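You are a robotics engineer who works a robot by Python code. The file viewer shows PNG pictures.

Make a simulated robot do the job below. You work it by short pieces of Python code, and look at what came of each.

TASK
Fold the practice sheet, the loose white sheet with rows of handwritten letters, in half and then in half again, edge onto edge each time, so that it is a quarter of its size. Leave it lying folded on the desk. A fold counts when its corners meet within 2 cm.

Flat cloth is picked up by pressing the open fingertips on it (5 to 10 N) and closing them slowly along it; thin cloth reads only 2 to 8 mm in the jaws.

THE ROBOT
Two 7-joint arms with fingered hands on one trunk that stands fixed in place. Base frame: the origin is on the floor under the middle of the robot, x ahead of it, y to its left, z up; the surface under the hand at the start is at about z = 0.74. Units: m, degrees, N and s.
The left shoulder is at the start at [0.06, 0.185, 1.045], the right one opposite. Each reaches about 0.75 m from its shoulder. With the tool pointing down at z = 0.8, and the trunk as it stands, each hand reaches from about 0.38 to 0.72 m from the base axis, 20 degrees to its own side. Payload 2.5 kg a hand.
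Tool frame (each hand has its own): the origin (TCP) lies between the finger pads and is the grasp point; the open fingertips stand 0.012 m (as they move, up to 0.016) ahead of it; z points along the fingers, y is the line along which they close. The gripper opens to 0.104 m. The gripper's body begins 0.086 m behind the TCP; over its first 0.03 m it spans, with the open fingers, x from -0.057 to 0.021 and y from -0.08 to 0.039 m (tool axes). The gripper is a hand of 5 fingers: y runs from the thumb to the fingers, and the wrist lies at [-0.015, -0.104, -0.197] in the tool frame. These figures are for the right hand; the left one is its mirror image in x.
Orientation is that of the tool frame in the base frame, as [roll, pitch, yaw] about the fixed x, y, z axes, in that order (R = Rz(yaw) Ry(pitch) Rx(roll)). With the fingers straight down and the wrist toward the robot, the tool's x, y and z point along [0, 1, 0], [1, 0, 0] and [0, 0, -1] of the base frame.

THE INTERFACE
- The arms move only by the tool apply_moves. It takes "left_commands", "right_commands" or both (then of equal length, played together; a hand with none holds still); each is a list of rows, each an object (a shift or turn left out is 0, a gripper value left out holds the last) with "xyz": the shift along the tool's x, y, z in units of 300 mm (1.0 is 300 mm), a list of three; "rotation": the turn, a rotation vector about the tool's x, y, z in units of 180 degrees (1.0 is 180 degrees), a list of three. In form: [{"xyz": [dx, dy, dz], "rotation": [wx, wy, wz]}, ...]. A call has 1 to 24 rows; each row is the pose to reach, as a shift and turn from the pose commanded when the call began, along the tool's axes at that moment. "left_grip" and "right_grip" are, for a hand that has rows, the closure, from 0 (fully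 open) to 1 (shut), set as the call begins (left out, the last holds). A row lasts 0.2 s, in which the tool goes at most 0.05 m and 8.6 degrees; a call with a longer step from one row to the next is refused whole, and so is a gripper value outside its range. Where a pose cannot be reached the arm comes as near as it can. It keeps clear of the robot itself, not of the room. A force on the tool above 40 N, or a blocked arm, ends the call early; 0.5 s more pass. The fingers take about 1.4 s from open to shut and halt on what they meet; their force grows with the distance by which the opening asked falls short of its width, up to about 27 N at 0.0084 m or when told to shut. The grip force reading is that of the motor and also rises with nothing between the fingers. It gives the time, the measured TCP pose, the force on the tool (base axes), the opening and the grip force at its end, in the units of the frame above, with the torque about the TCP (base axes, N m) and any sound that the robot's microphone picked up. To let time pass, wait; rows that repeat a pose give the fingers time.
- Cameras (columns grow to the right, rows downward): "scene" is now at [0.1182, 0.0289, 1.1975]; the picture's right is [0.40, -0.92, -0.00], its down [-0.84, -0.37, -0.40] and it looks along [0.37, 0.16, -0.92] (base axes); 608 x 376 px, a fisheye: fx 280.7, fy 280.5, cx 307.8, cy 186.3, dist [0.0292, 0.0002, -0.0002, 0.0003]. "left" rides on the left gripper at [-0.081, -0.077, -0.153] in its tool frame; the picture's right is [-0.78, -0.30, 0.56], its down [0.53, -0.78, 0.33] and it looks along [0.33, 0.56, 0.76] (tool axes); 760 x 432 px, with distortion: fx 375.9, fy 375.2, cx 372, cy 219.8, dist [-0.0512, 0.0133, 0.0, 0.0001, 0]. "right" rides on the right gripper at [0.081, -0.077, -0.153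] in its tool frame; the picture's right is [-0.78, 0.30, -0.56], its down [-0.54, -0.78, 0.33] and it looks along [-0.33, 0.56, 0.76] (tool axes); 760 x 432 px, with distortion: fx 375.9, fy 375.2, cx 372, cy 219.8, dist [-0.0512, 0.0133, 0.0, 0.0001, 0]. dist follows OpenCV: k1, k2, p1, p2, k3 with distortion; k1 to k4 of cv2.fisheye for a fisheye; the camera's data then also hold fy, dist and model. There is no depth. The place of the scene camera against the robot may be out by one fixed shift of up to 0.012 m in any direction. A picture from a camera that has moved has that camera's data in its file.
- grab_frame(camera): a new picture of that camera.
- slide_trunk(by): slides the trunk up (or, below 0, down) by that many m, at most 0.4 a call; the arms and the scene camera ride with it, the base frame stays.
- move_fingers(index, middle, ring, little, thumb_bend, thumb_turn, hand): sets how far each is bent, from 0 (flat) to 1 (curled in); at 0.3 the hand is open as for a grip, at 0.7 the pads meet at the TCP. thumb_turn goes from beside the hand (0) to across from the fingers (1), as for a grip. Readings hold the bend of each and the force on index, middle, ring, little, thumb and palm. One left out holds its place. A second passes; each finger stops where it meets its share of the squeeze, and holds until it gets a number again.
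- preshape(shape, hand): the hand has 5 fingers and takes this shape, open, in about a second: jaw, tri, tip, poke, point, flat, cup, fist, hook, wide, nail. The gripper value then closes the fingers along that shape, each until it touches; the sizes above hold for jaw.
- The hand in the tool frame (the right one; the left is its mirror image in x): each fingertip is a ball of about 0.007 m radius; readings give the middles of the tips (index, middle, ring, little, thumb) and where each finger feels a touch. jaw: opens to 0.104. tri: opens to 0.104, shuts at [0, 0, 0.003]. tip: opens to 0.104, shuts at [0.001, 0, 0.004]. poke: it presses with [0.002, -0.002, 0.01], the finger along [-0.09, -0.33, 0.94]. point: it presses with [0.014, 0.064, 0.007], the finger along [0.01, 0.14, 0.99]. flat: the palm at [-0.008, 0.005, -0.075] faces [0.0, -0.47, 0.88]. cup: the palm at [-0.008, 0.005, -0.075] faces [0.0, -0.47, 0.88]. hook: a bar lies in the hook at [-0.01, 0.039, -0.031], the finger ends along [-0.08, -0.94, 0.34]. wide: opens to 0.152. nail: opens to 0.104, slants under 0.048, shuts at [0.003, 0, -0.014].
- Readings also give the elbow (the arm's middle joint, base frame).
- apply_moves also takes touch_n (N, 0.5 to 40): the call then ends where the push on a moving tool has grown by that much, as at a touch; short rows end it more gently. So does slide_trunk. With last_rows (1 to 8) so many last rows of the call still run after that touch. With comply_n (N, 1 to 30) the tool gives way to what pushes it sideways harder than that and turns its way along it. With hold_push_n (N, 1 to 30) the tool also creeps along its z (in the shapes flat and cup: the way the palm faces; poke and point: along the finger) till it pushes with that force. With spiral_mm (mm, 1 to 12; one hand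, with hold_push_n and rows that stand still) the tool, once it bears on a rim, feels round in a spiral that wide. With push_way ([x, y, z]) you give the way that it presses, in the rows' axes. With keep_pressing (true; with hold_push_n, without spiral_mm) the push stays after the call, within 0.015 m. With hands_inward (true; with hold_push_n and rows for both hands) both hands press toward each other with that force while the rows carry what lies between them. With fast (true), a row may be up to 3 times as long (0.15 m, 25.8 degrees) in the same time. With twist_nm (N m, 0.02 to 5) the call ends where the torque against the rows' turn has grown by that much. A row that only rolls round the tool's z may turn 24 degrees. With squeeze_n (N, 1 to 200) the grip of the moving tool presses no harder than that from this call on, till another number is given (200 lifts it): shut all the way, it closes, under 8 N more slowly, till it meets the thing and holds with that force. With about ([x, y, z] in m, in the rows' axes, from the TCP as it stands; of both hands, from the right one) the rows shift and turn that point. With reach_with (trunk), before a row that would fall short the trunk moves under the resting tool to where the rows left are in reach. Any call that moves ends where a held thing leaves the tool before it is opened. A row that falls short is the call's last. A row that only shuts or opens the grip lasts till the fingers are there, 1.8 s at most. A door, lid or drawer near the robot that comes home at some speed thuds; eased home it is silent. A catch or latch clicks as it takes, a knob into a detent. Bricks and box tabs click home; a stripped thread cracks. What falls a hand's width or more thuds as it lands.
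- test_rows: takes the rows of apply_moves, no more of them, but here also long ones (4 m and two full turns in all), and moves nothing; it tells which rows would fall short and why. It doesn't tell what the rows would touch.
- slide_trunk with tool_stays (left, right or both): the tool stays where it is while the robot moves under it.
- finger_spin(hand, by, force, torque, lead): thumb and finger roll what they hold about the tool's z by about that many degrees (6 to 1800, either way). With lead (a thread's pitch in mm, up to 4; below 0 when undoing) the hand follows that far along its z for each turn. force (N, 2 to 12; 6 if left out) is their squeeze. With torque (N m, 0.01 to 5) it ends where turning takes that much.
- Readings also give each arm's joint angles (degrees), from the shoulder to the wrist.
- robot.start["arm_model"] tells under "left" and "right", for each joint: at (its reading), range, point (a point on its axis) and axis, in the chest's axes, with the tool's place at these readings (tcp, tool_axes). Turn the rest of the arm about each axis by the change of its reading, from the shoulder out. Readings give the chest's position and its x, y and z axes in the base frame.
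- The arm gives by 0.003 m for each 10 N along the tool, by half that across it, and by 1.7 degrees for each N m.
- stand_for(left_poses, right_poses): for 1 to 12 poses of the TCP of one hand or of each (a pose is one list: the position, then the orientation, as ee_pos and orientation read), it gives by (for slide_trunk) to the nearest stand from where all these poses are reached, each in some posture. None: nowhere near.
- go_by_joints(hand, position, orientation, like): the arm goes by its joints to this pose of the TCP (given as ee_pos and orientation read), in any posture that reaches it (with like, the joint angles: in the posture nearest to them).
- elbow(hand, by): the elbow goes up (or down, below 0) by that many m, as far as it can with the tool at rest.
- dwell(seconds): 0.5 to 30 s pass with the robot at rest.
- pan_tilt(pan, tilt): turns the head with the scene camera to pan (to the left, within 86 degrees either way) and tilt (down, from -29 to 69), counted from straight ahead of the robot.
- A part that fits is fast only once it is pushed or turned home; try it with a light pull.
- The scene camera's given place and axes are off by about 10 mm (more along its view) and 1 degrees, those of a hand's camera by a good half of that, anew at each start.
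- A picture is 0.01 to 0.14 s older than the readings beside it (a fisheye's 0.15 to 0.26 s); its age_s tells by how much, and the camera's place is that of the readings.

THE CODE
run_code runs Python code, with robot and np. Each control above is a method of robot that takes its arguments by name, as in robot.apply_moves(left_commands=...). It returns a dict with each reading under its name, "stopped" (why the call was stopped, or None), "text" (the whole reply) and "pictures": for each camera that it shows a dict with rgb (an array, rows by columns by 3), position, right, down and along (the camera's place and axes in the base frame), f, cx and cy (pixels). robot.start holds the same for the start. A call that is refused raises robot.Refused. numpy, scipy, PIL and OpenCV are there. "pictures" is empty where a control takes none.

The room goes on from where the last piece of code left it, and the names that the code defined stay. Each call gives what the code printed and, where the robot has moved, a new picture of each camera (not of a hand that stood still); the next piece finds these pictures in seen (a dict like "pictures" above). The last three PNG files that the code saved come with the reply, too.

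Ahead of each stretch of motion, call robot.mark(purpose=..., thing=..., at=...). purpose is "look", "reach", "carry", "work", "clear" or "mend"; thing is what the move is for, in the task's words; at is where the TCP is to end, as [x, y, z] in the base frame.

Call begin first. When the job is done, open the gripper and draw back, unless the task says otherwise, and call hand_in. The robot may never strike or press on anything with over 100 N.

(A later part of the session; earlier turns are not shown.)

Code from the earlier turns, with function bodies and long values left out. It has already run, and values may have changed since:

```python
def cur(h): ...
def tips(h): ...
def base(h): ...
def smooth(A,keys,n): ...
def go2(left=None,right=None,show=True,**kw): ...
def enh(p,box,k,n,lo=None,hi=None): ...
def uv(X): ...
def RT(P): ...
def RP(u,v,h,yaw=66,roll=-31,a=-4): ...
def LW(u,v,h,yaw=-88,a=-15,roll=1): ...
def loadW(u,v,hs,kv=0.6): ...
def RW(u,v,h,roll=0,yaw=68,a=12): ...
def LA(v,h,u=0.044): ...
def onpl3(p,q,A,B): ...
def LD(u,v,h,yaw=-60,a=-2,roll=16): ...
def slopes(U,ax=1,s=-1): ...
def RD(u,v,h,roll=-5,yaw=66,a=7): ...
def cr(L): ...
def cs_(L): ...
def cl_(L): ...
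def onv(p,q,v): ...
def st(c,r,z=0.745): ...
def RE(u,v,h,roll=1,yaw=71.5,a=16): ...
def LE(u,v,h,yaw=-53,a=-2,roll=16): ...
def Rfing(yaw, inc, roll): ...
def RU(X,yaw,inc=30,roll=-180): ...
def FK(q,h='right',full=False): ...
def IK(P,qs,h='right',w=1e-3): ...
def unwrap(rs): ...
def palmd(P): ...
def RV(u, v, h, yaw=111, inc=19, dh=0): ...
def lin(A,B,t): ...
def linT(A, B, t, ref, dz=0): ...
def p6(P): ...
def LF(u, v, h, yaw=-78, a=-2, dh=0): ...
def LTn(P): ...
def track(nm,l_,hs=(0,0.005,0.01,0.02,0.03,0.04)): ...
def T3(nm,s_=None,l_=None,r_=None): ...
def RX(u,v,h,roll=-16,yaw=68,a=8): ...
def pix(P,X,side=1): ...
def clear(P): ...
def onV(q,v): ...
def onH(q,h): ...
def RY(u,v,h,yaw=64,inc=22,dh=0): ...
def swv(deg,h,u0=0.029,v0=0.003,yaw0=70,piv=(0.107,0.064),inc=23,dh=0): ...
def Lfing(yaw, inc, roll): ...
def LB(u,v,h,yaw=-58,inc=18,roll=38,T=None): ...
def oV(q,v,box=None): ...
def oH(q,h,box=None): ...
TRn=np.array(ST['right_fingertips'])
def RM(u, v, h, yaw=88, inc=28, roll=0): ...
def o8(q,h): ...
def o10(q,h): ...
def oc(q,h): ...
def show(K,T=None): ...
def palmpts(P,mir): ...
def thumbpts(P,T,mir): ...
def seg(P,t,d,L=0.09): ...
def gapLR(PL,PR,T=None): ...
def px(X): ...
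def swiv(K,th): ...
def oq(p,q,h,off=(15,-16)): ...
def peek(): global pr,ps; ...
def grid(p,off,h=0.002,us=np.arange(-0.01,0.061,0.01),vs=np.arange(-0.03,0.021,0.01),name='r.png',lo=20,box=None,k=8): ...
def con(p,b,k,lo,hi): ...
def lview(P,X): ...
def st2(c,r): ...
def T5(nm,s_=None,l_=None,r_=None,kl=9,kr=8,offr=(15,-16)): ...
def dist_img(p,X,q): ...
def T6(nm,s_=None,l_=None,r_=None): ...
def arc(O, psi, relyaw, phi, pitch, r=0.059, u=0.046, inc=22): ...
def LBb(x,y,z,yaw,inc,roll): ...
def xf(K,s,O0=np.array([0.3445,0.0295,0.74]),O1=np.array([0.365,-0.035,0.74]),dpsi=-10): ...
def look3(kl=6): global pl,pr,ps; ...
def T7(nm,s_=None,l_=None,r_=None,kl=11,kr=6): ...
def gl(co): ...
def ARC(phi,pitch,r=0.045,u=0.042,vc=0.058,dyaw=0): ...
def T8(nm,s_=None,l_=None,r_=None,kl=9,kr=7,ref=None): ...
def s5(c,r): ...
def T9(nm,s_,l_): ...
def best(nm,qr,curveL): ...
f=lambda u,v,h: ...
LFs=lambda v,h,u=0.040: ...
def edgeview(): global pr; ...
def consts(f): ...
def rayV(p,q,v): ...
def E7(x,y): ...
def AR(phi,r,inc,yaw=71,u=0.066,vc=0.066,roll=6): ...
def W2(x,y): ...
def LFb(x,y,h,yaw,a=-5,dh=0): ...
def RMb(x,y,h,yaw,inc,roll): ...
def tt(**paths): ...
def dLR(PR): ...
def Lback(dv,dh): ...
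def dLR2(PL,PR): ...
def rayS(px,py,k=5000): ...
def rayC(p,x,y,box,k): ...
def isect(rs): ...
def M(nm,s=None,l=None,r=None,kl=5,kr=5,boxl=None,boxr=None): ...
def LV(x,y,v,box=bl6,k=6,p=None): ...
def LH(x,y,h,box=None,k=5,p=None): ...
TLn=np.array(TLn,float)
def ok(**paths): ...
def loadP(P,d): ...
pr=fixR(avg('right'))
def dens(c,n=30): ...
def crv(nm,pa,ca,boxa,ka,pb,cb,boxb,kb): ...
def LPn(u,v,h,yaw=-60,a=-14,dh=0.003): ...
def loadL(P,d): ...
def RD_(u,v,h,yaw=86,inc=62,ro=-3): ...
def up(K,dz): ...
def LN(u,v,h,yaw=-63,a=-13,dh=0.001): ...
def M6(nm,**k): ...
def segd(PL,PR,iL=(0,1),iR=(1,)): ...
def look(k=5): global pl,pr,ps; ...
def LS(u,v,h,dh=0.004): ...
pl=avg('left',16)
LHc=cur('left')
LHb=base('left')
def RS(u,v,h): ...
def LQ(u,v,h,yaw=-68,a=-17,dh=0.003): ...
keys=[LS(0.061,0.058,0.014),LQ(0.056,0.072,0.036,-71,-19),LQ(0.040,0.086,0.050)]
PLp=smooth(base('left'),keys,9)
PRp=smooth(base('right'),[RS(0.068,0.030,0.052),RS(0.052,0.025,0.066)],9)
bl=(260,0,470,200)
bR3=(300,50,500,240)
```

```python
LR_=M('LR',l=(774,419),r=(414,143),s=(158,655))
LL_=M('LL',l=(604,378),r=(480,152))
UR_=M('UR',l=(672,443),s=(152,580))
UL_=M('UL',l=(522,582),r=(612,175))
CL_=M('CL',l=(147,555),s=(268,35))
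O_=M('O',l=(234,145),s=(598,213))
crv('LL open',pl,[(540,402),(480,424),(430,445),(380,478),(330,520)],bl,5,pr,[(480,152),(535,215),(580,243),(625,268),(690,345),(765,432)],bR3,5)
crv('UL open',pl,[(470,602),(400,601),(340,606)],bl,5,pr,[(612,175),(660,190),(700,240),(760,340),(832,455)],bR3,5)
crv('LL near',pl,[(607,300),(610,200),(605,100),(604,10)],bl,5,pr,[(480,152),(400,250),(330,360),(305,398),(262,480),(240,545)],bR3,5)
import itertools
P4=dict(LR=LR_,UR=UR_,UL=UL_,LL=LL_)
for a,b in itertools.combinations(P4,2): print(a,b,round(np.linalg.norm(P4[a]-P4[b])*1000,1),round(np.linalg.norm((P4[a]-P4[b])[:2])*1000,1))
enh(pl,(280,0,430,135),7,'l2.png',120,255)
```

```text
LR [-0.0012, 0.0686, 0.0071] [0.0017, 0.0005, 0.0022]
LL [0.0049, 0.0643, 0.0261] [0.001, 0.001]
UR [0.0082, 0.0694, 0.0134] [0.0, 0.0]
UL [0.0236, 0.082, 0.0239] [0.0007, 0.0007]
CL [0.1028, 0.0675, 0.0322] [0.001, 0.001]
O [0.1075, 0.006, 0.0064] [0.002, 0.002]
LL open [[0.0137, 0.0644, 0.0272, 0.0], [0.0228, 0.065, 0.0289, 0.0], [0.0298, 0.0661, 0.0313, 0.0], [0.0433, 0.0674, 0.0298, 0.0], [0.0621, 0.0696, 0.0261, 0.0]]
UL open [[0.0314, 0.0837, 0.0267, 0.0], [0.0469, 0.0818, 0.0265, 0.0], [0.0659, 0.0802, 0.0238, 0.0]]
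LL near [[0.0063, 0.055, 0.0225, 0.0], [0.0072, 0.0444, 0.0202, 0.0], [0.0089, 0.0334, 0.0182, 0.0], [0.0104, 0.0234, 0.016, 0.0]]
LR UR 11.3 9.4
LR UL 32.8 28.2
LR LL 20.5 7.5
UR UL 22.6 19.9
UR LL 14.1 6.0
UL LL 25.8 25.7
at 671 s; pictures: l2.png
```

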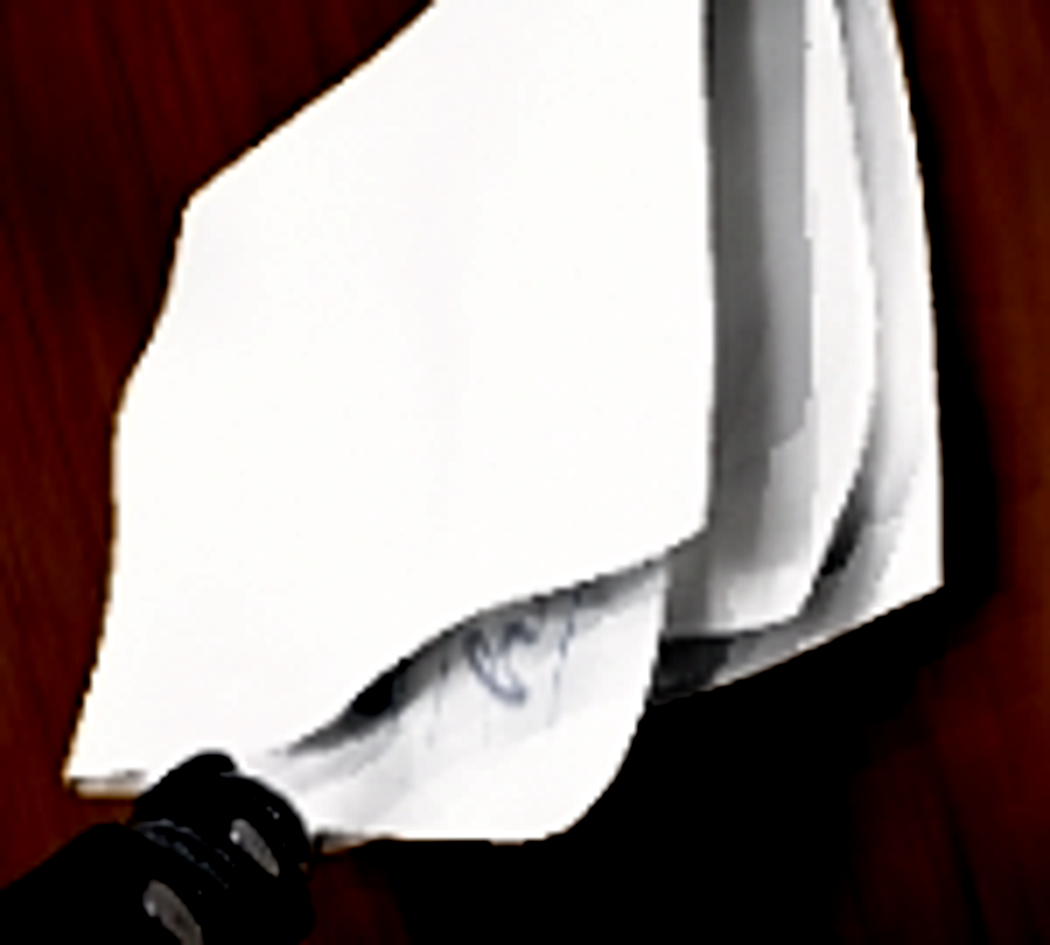

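```python
PRp=smooth(base('right'),[RS(0.078,0.020,0.045),RS(0.091,0.018,0.018)],7)+[RS(0.091,0.018,0.011),RS(0.091,0.018,0.007),RS(0.091,0.018,0.004),RS(0.091,0.018,0.004)]
Lh=LQ(0.035,0.081,0.040)
PLp=smooth(base('left'),[Lh],7)+[Lh]*4
print(min(palmd(p).min() for p in PLp),min(min(d[0] for d in segd(a,b)) for a,b in zip(PLp,PRp)))
ok(left=PLp,right=PRp)
robot.mark(purpose='reach',thing='practice sheet: pin its closed corner',at=PRp[-1][0].tolist())
r=go2(left=PLp,right=PRp)
bl=(240,0,450,200); bR3=(280,20,480,210)
look()
```

```text
0.04 0.0656
stopped: None t 673.9 chest [0.0026, -0.0005, 1.0534]
left [0.4169, 0.2383, 0.7875] [-163.4, -31.0, 22.1] F [0.1, -1.0, 0.6] w 0.1683 g 0.2 ff [0.0, 0.0, 0.0, 0.1, 0.0, 0.1] q [-47.0, 126.0, 18.9, 129.5, 36.7, -33.7, 27.5]
right [0.4611, -0.0276, 0.7715] [-157.7, 1.2, 172.2] F [-0.7, 0.1, 4.3] w 0.0993 g 0.0 ff [0.0, 0.0, 0.1, 0.0, 0.0, 0.0] q [70.4, 18.4, -72.0, 79.0, -105.3, 83.3, 153.9]
R [[0.0904, 0.0188, 0.0068]] L [[0.0355, 0.0784, 0.0402], [0.0575, 0.0907, 0.0426]]
at 674 s; pictures: scene, right, left, r.png, s.png, l.png
```

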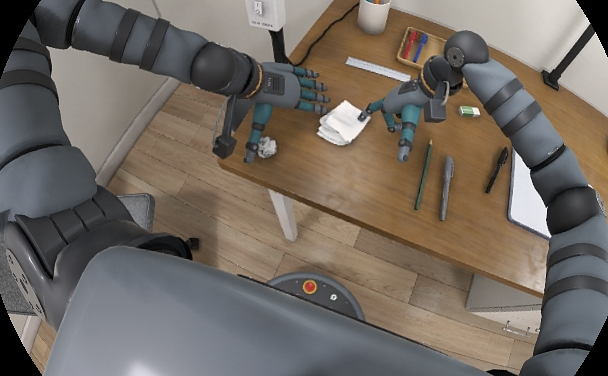

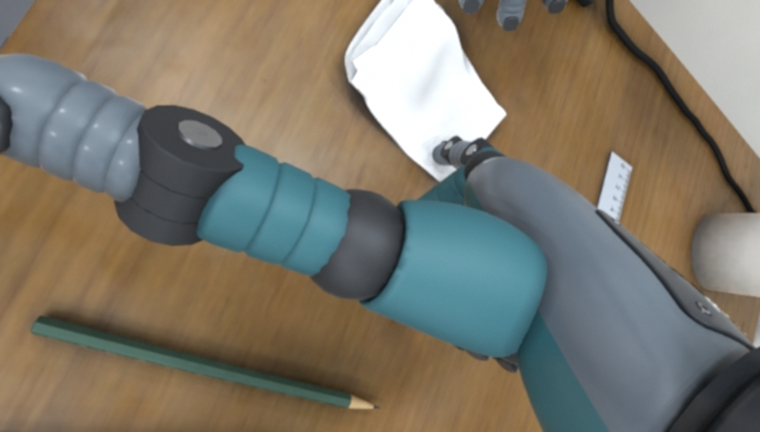

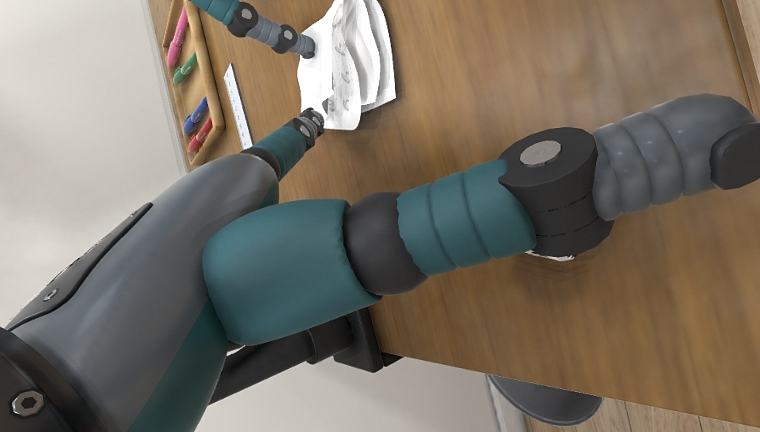

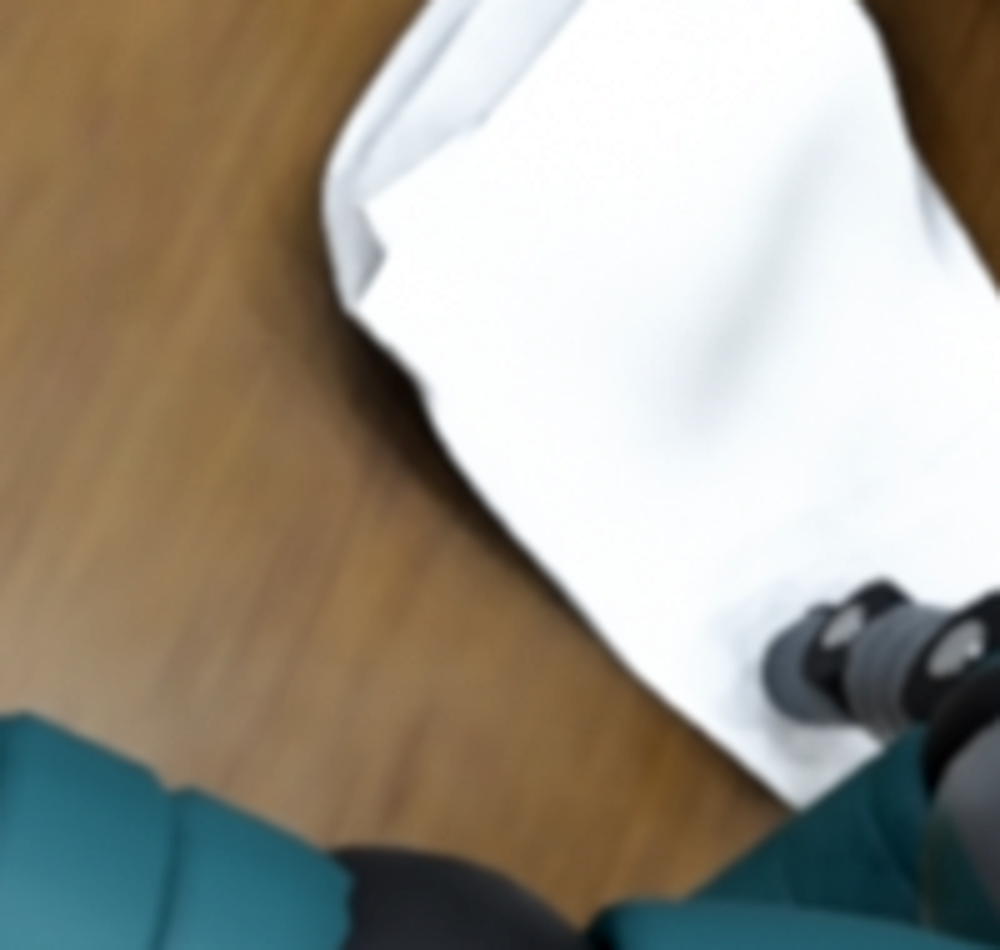

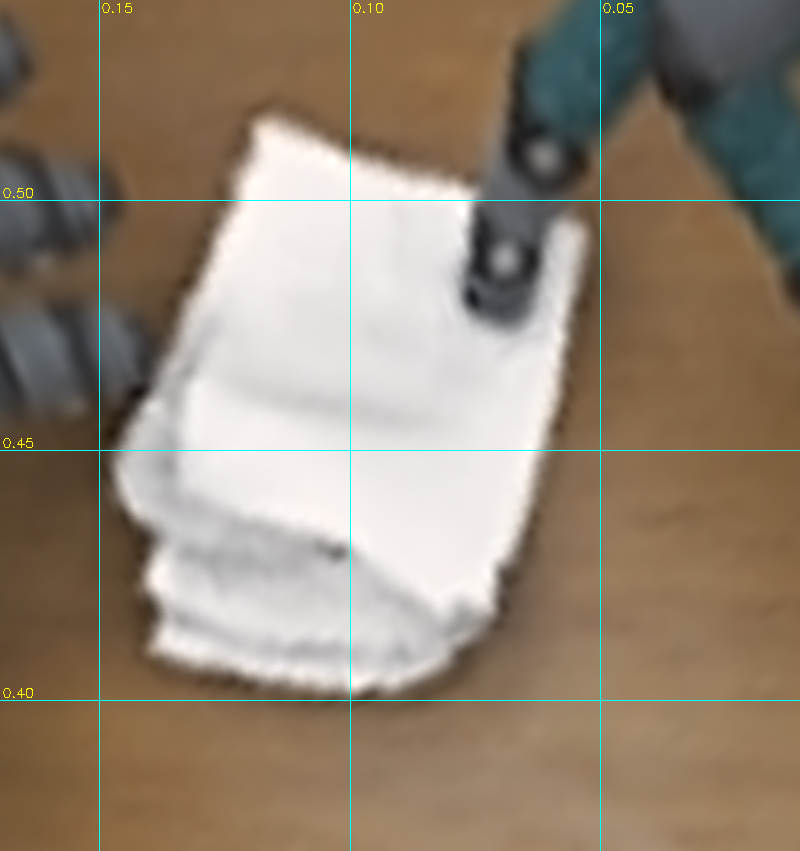

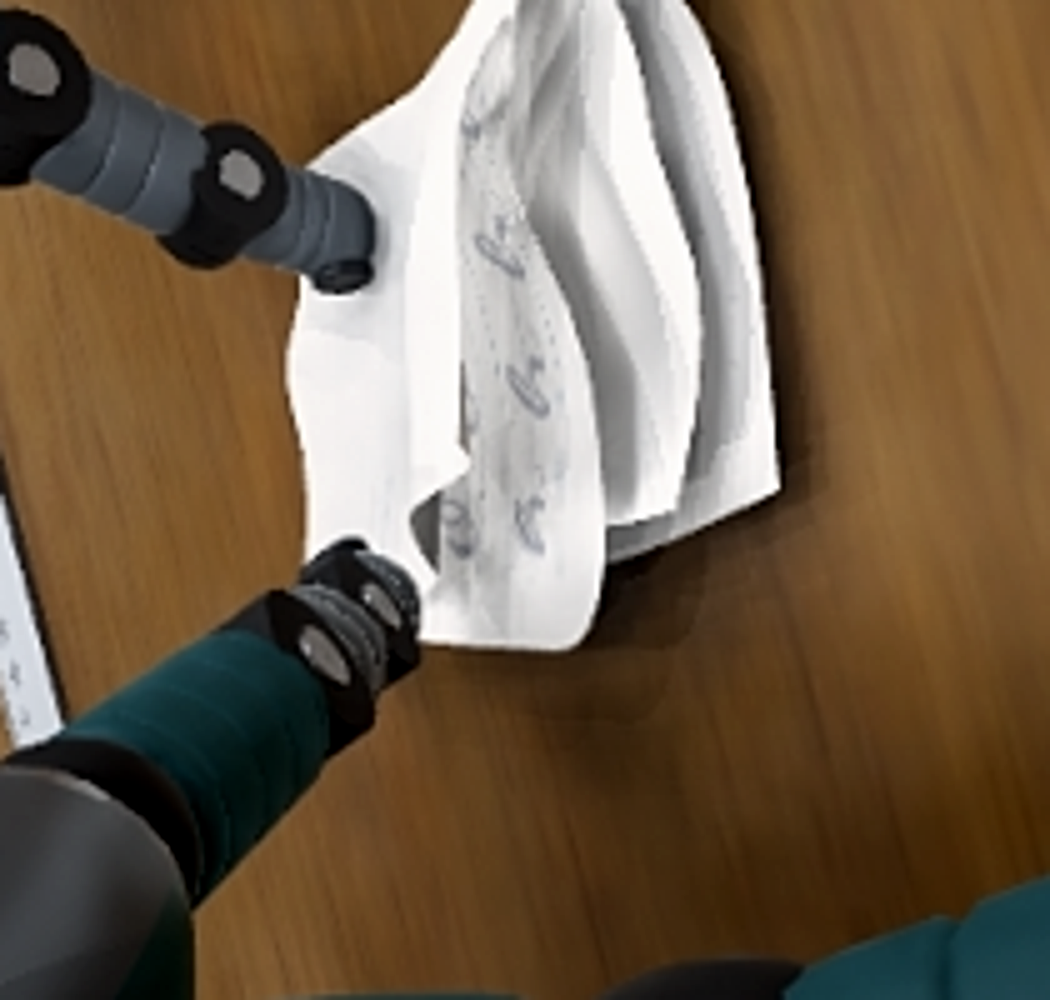

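```python
M('LL',l=(470,462),s=(183,500))
M('UL',l=(590,635),s=(118,492))
M('UR',l=(675,513),s=(142,582))
M('LR',l=(780,490),s=(150,655))
M('LLridge',l=(410,520),s=(187,395))
bR4=(380,0,520,140)
M('CL',r=((506-380)*7,113*7),s=(258,115),boxr=bR4,kr=7)
enh(pr,bR4,7,'r2.png',150,255)
enh(pl,(290,50,400,150),9,'l2.png',100,255)
for h in (0.01,0.02,0.03,0.04): print(h,LH(410,520,h),LH(438,578,h),LH(450,645,h))
```

```text
LL [0.014, 0.0616, 0.0349] [0.003, 0.003]
UL [0.0227, 0.0805, 0.0164] [0.0018, 0.0018]
UR [0.0057, 0.0701, 0.0167] [0.0004, 0.0004]
LR [-0.0026, 0.0687, 0.008] [0.0008, 0.0008]
LLridge [0.0336, 0.0656, 0.0327] [0.0017, 0.0017]
CL [0.1046, 0.0736, 0.0133] [0.0023, 0.0023]
0.01 [0.0744, 0.0607, 0.01] [0.0687, 0.0694, 0.01] [0.0675, 0.0787, 0.01]
0.02 [0.0575, 0.0633, 0.02] [0.0521, 0.0713, 0.02] [0.0511, 0.0799, 0.02]
0.03 [0.0406, 0.0658, 0.03] [0.0356, 0.0733, 0.03] [0.0346, 0.0812, 0.03]
0.04 [0.0236, 0.0684, 0.04] [0.0191, 0.0752, 0.04] [0.0182, 0.0825, 0.04]
at 674 s; pictures: r2.png, l2.png
```

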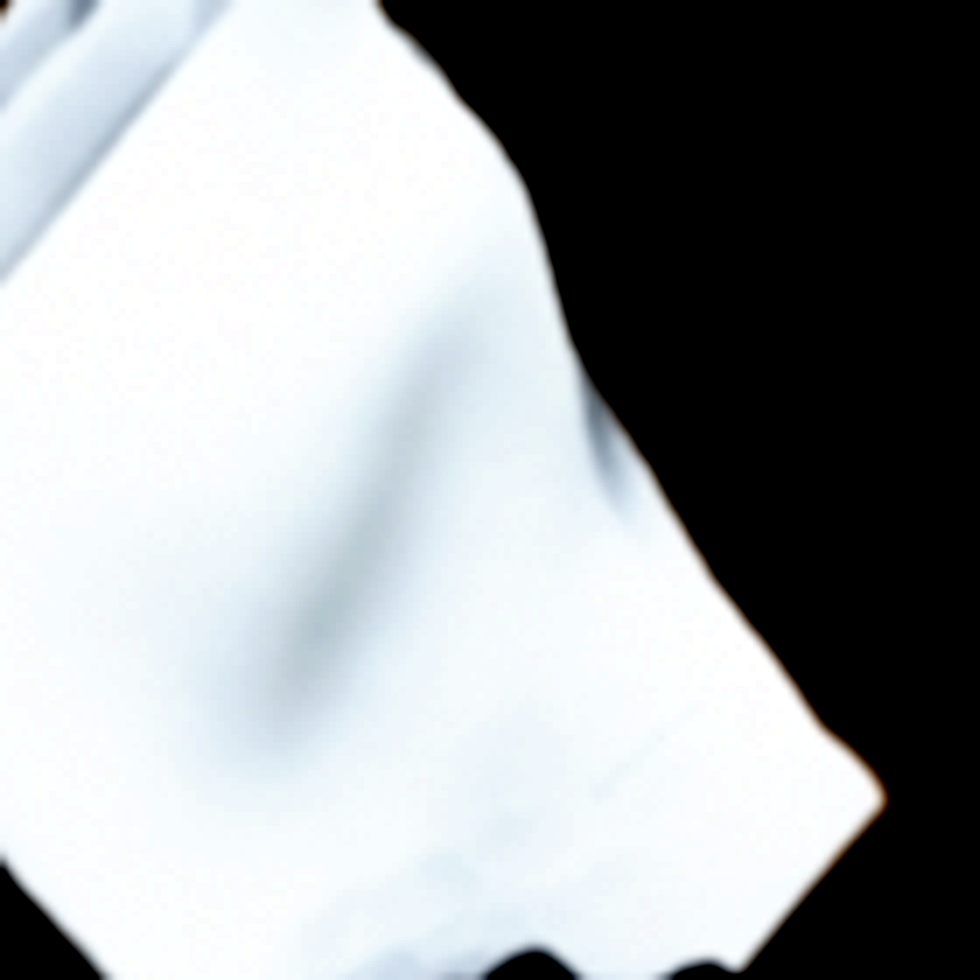

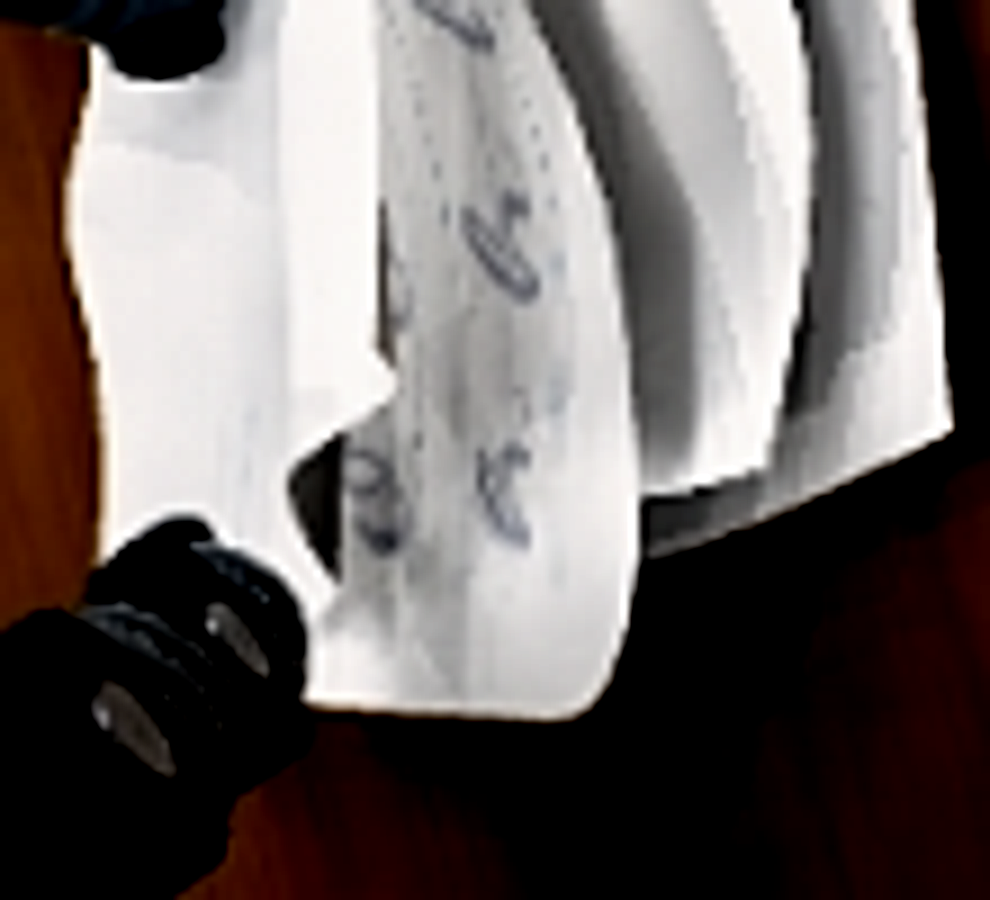

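```python
def LI(u,v,h,yaw=-72,a=-22,dh=0.005): return LF(u,v,h,yaw,a,dh)
keys=[LI(0.033,0.081,0.024,-70,-20,0.004),LI(0.034,0.077,0.0135),LI(0.042,0.068,0.0115),LI(0.050,0.063,0.011)]
PLp=smooth(base('left'),keys,9)+[LI(0.055,0.0615,0.0105),LI(0.060,0.0605,0.010),LI(0.064,0.060,0.0095)]
RB=base('right'); RB2=up(RB,0.0005); PRp=[RB2]*len(PLp)
for p in PLp: print(np.round(uv(p[0]+p[1]@TLn[0]),4),palmd(p),segd(p,RB)[0])
show(PLp[-1],TLn)
ok(left=PLp,right=PRp)
assert min(palmd(p).min() for p in PLp)>=0.011
robot.mark(purpose='mend',thing='practice sheet: finger under the top layer',at=PLp[-1][0].tolist())
r=go2(left=PLp,right=PRp)
bl=(220,0,430,200); bR3=(330,0,530,190)
look()
```

```text
[[0.0345 0.081  0.0363]] [0.055 0.037] (np.float64(0.0906), 0, 0)
[[0.034  0.0811 0.0316]] [0.051 0.033] (np.float64(0.0894), 0, 0)
[[0.0333 0.0811 0.0262]] [0.047 0.029] (np.float64(0.0883), 0, 0)
[[0.0325 0.0808 0.0204]] [0.042 0.024] (np.float64(0.0873), 0, 0)
[[0.0327 0.0791 0.0154]] [0.039 0.019] (np.float64(0.0852), 0, 0)
[[0.0357 0.0747 0.0126]] [0.039 0.018] (np.float64(0.0796), 0, 0)
[[0.0408 0.069  0.0116]] [0.043 0.018] (np.float64(0.072), 0, 0)
[[0.0459 0.0653 0.0112]] [0.047 0.019] (np.float64(0.0657), 0, 0)
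[[0.05  0.063 0.011]] [0.05 0.02] (np.float64(0.0613), 0, 0)
[[0.055  0.0615 0.0105]] [0.053 0.02 ] (np.float64(0.0568), 0, 0)
[[0.06   0.0605 0.01  ]] [0.055 0.019] (np.float64(0.0529), 0, 0)
[[0.064  0.06   0.0095]] [0.057 0.019] (np.float64(0.0502), 0, 0)
[[0.064, 0.06, 0.0095], [0.087, 0.0706, 0.0145], [0.0961, 0.0808, 0.0341], [0.0921, 0.0968, 0.0634], [-0.1149, 0.0776, 0.0403]]
stopped: None t 676.6 chest [0.0029, -0.0007, 1.0534]
left [0.4422, 0.2111, 0.7645] [-158.6, -36.1, 18.3] F [-0.1, -0.3, 0.7] w 0.1683 g 0.0 ff [0.0, 0.0, 0.0, 0.0, 0.0, 0.1] q [-62.2, 135.3, 30.3, 125.5, 28.3, -44.1, 36.3]
right [0.461, -0.0276, 0.7717] [-157.8, 1.2, 172.2] F [-0.1, -0.9, 3.5] w 0.0993 g 0.1 ff [0.0, 0.0, 0.0, 0.1, 0.0, 0.0] q [70.4, 18.4, -72.0, 79.1, -105.4, 83.4, 154.2]
R [[0.0912, 0.02, 0.0079]] L [[0.0653, 0.0599, 0.0088], [0.0878, 0.0705, 0.0128]]
at 677 s; pictures: scene, left, r.png, s.png, l.png
```

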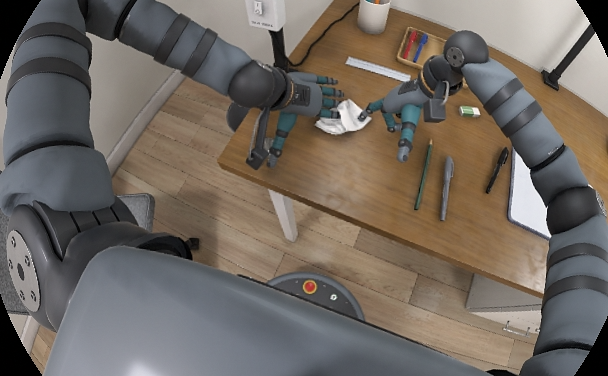

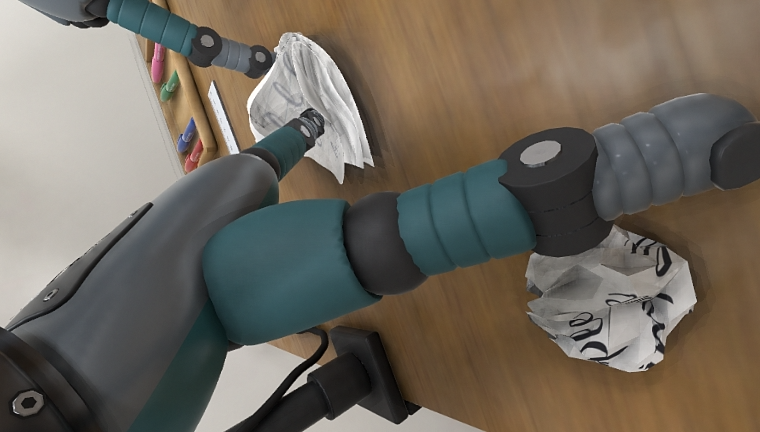

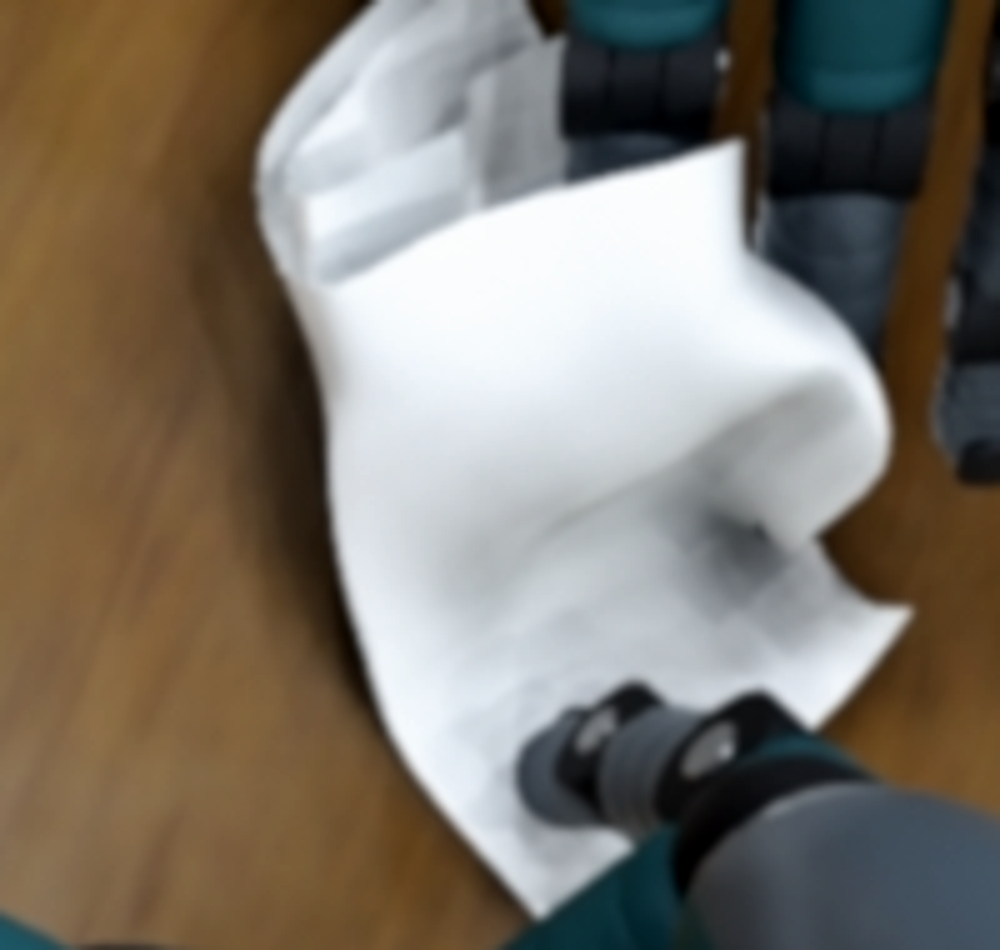

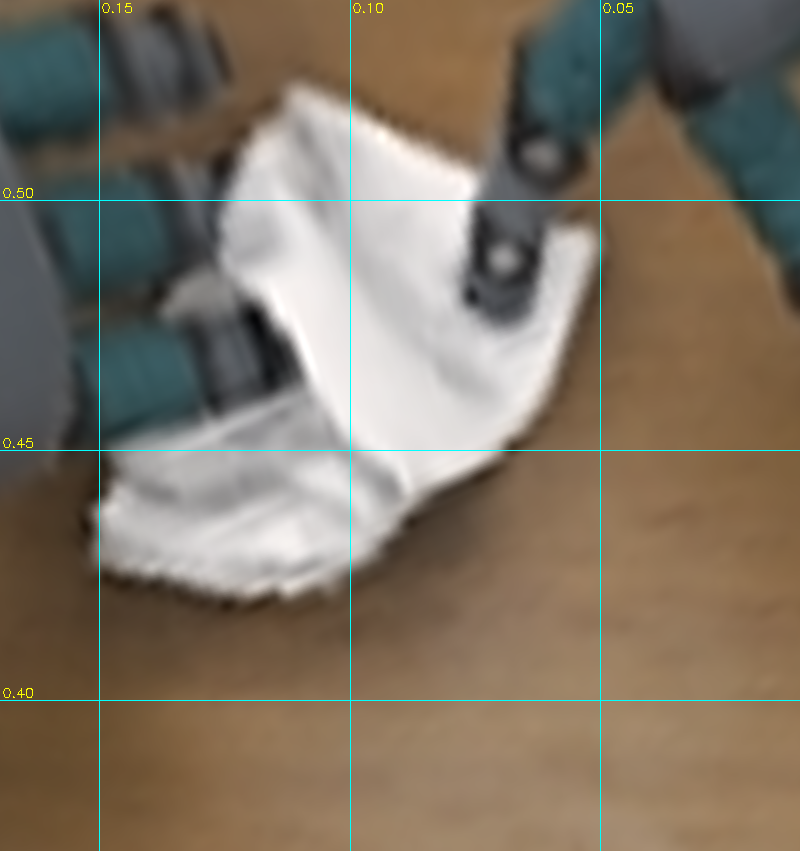

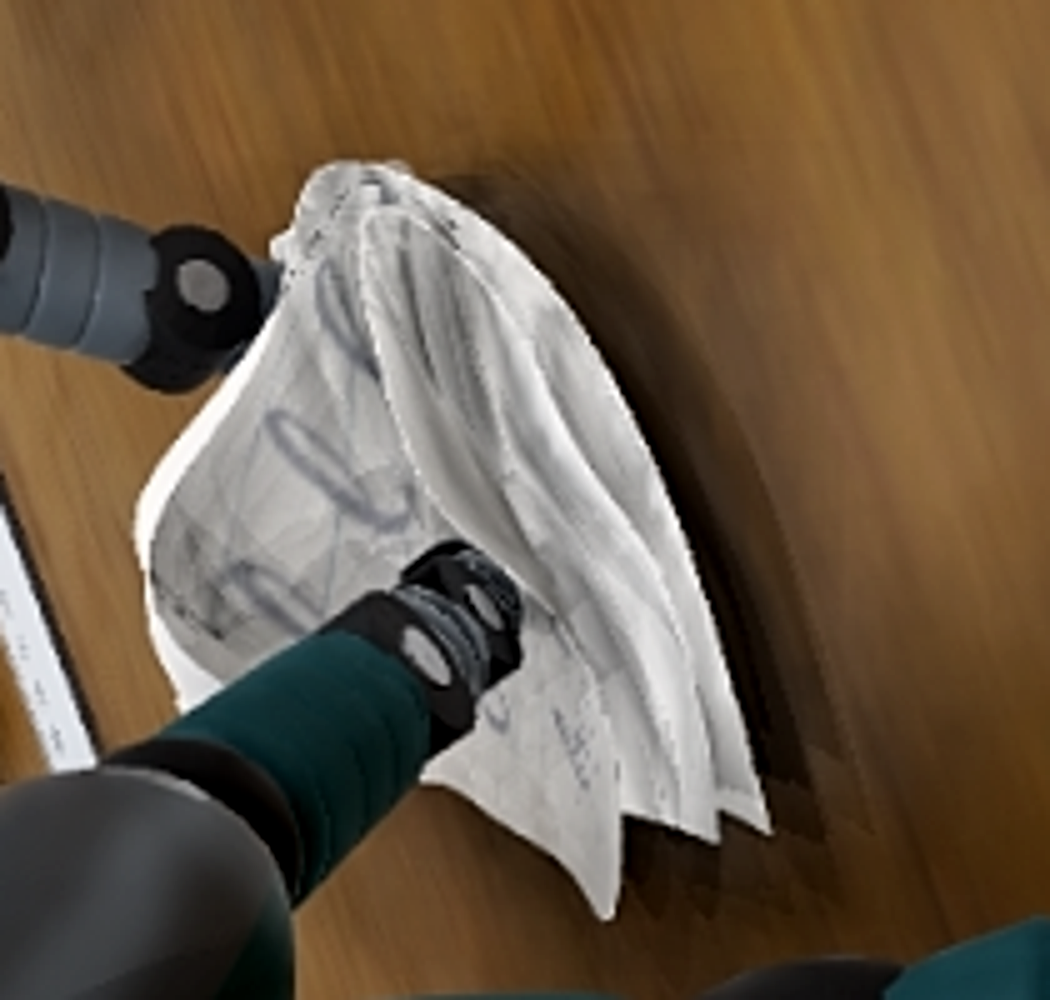

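```python
M('LR',l=(772,833),s=(95,565))
M('UR',l=(718,842),s=(92,520))
for h in (0.004,0.01,0.016): print('UL',LH(610,918,h))
M('LL',l=(225,640),r=(742,141))
M('LLb',l=(175,600),r=(742,141))
M('CL',r=(913,607),s=(292,83))
M('curl',r=(888,430),s=(220,220))
M('wall',r=(330,288),s=(412,490),l=(300,215))
enh(pl,(235,20,390,195),6,'l2.png',60,255)
print(np.round(uv(tips('left')),4))
```

```text
LR [0.0101, 0.0832, 0.0113] [0.0013, 0.0013]
UR [0.0166, 0.084, 0.0137] [0.0005, 0.0005]
UL [0.0577, 0.0943, 0.004]
UL [0.0473, 0.0928, 0.01]
UL [0.0368, 0.0914, 0.016]
LL [0.0449, 0.0582, 0.0491] [0.003, 0.003]
LLb [0.0439, 0.0538, 0.0532] [0.0029, 0.0029]
CL [0.1071, 0.066, 0.0206] [0.0028, 0.0028]
curl [0.0846, 0.0761, 0.0202] [0.0082, 0.0082]
wall [0.0256, 0.0207, 0.036] [0.0033, 0.0027, 0.0007]
[[ 0.0653  0.0599  0.0088]
 [ 0.0878  0.0705  0.0128]
 [ 0.0967  0.0813  0.0332]
 [ 0.0927  0.0975  0.0624]
 [-0.1139  0.0807  0.0389]]
at 677 s; pictures: l2.png
```

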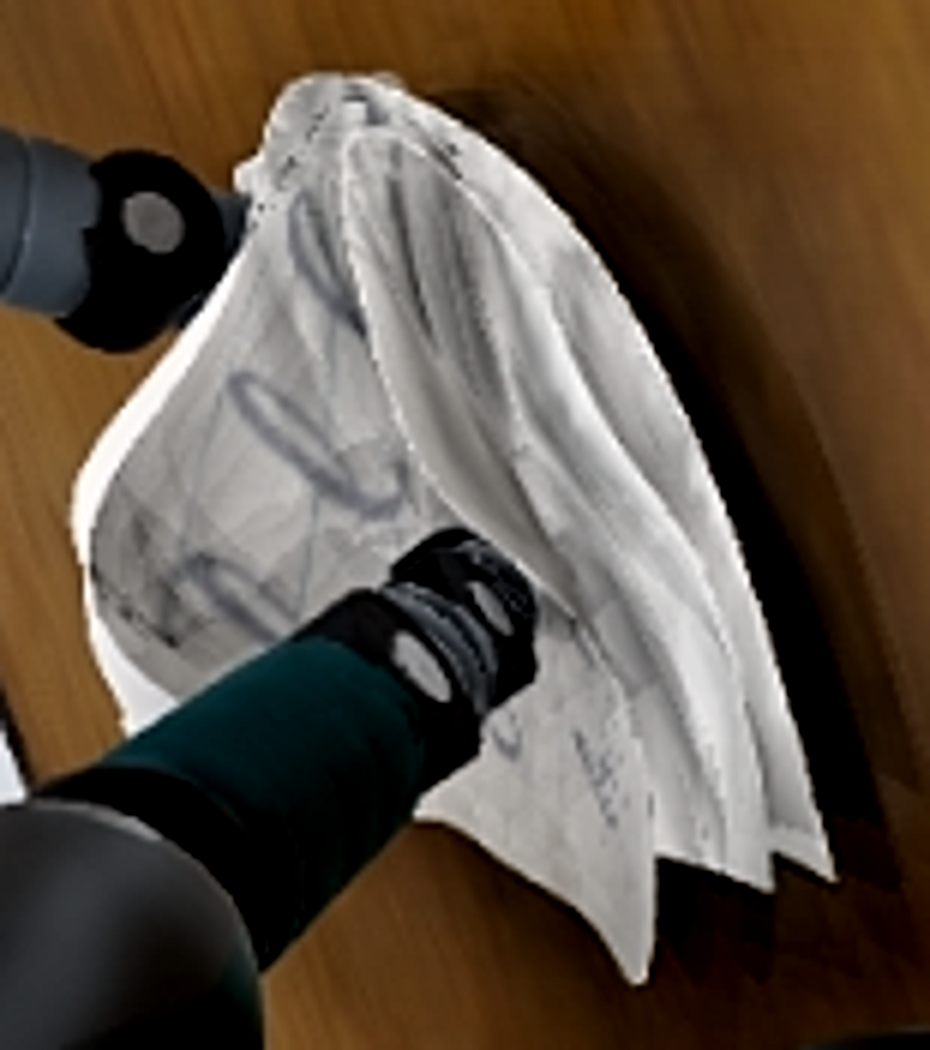

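```python
PLp=[LI(0.060,0.0605,0.010),LI(0.055,0.0615,0.0105),LI(0.050,0.063,0.011),LI(0.046,0.065,0.011),LI(0.046,0.065,0.011)]
PRp=[RB2]*len(PLp)
ok(left=PLp,right=PRp)
robot.mark(purpose='mend',thing='practice sheet: let the top layer spring back',at=PLp[-1][0].tolist())
r=go2(left=PLp,right=PRp)
look()
```

```text
stopped: None t 677.7 chest [0.0028, -0.0004, 1.0533]
left [0.4258, 0.2195, 0.7669] [-158.5, -36.3, 18.0] F [0.1, -0.9, -0.2] w 0.1683 g 0.0 ff [0.0, 0.1, 0.0, 0.0, 0.0, 0.0] q [-60.8, 131.6, 28.2, 129.4, 25.7, -45.6, 35.9]
right [0.4607, -0.0275, 0.7717] [-157.7, 1.2, 172.2] F [0.4, -0.8, 3.1] w 0.0993 g 0.2 ff [0.0, 0.0, 0.0, 0.1, 0.0, 0.1] q [70.4, 18.3, -72.0, 79.1, -105.4, 83.5, 154.1]
R [[0.0901, 0.0201, 0.0069]] L [[0.0469, 0.0637, 0.0111], [0.0693, 0.0744, 0.016]]
at 678 s; pictures: scene, left, r.png, s.png, l.png
```

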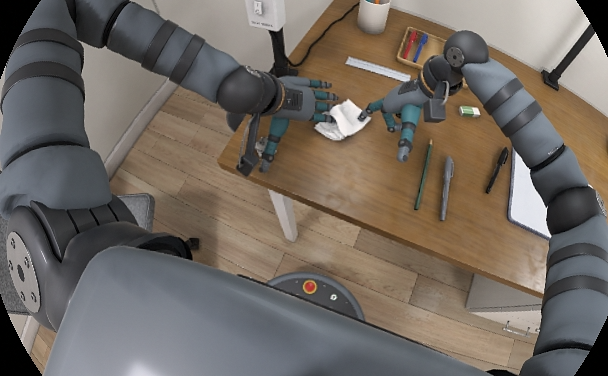

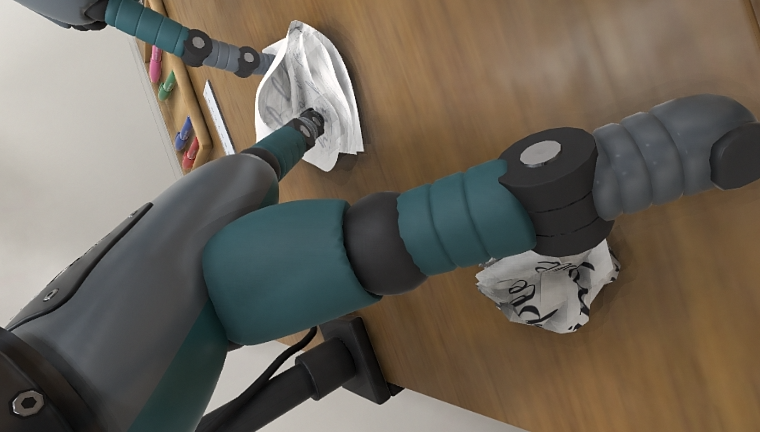

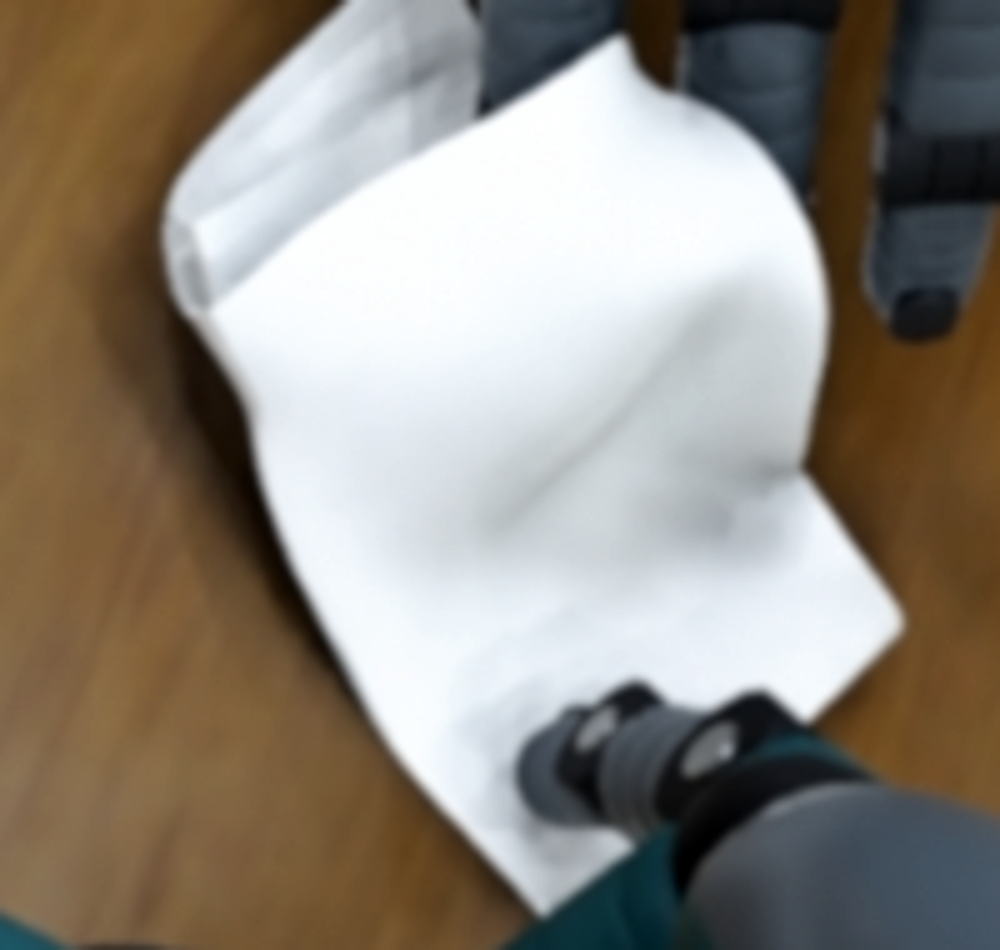

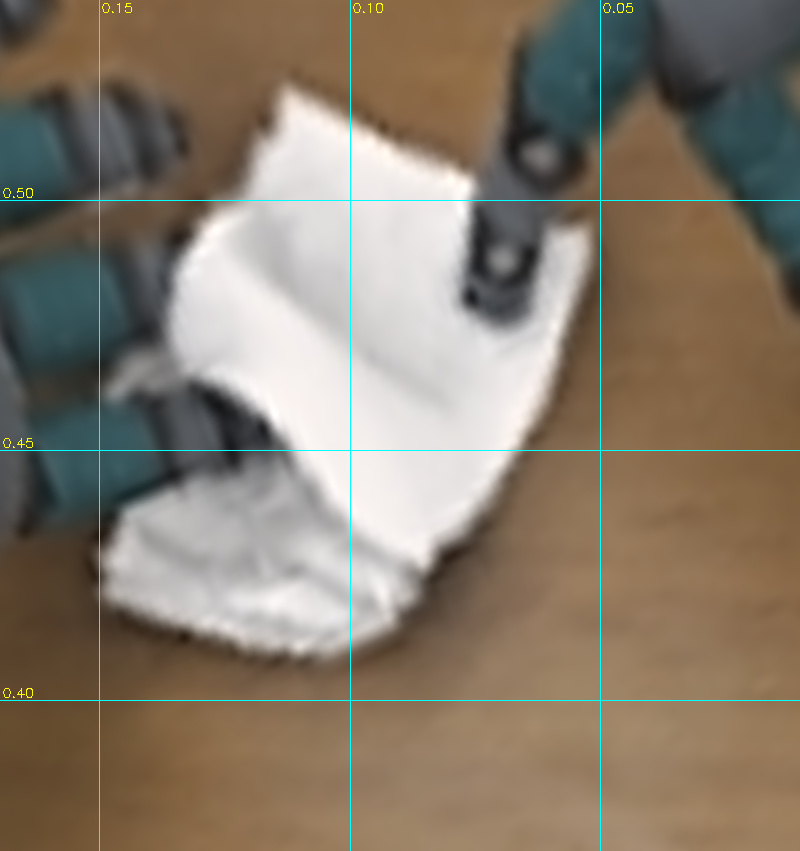

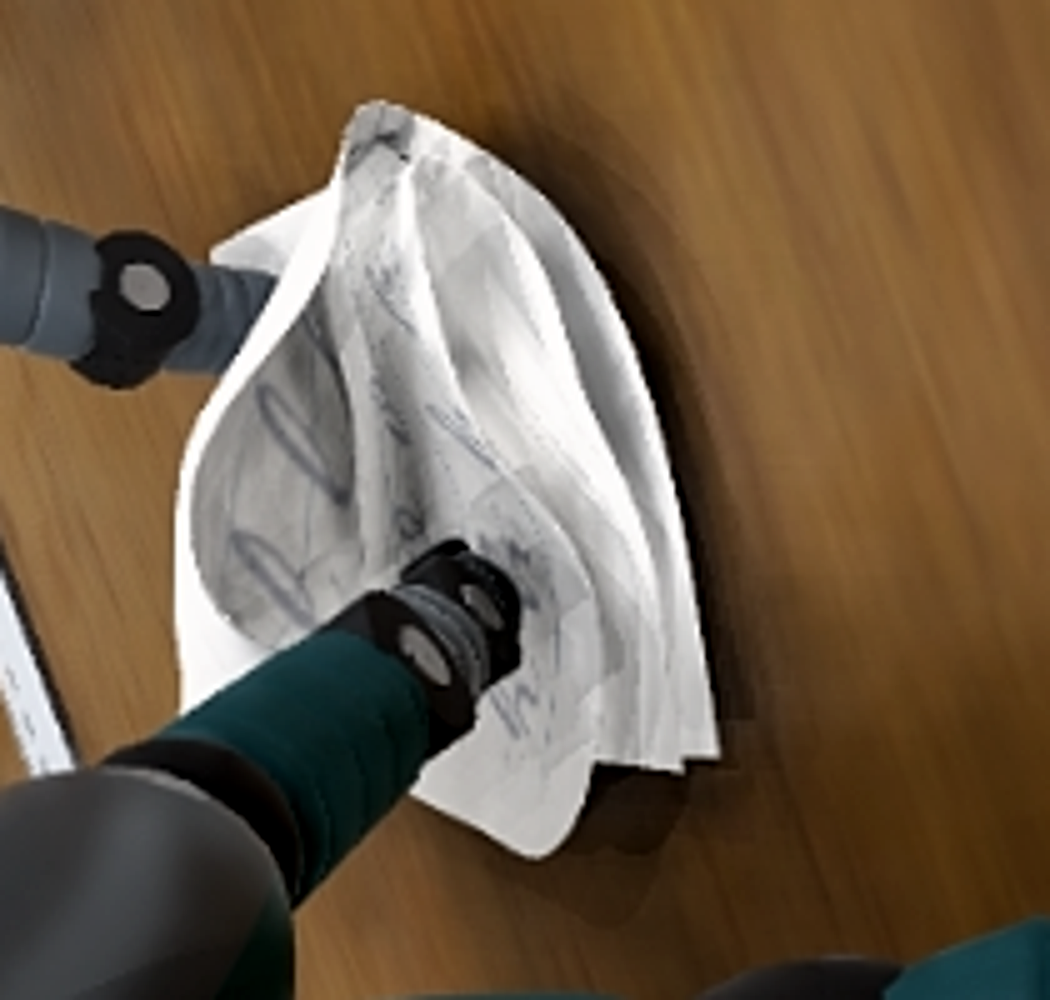

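```python
M('LR',l=(718,757),s=(100,598))
M('UR',l=(684,772),s=(97,555))
for h in (0.004,0.008,0.012,0.016): print('UL',LH(535,858,h),LH(415,795,h),LH(595,765,h))
M('LL',l=(245,645),r=(625,33),s=(185,378))
M('CL',r=(905,625),s=(288,85))
M('wall',r=(212,312),s=(420,565),l=(345,140))
M('O',l=(210,252),s=(590,228))
M('valley',r=(803,468),s=(245,200))
crv('LL near',pl,[(195,560),(205,440),(260,350),(310,280),(335,200)],bl,5,pr,[(625,33),(490,115),(360,190),(270,265),(212,312)],bR3,5)
```

```text
LR [0.0051, 0.0809, 0.009] [0.0008, 0.0008]
UR [0.0126, 0.0828, 0.0091] [0.0001, 0.0001]
UL [0.0581, 0.0915, 0.004] [0.0882, 0.0817, 0.004] [0.0386, 0.0811, 0.004]
UL [0.0506, 0.0908, 0.008] [0.0796, 0.0814, 0.008] [0.0318, 0.0808, 0.008]
UL [0.043, 0.0901, 0.012] [0.071, 0.081, 0.012] [0.025, 0.0805, 0.012]
UL [0.0355, 0.0895, 0.016] [0.0624, 0.0807, 0.016] [0.0181, 0.0802, 0.016]
LL [0.029, 0.0615, 0.0451] [0.002, 0.0004, 0.0016]
CL [0.111, 0.0689, 0.0146] [0.0025, 0.0025]
wall [0.0187, 0.0168, 0.0259] [0.0021, 0.0022, 0.0005]
O [0.1013, 0.0055, 0.0082] [0.0008, 0.0008]
valley [0.0857, 0.0709, 0.0158] [0.0023, 0.0023]
LL near [[0.0283, 0.0532, 0.0486, 0.0], [0.0254, 0.0428, 0.0458, 0.0], [0.0227, 0.0358, 0.0394, 0.0], [0.021, 0.0301, 0.0334, 0.0001], [0.0201, 0.0234, 0.0296, 0.0001]]
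at 678 s; pictures: none, as the robot has not moved
```

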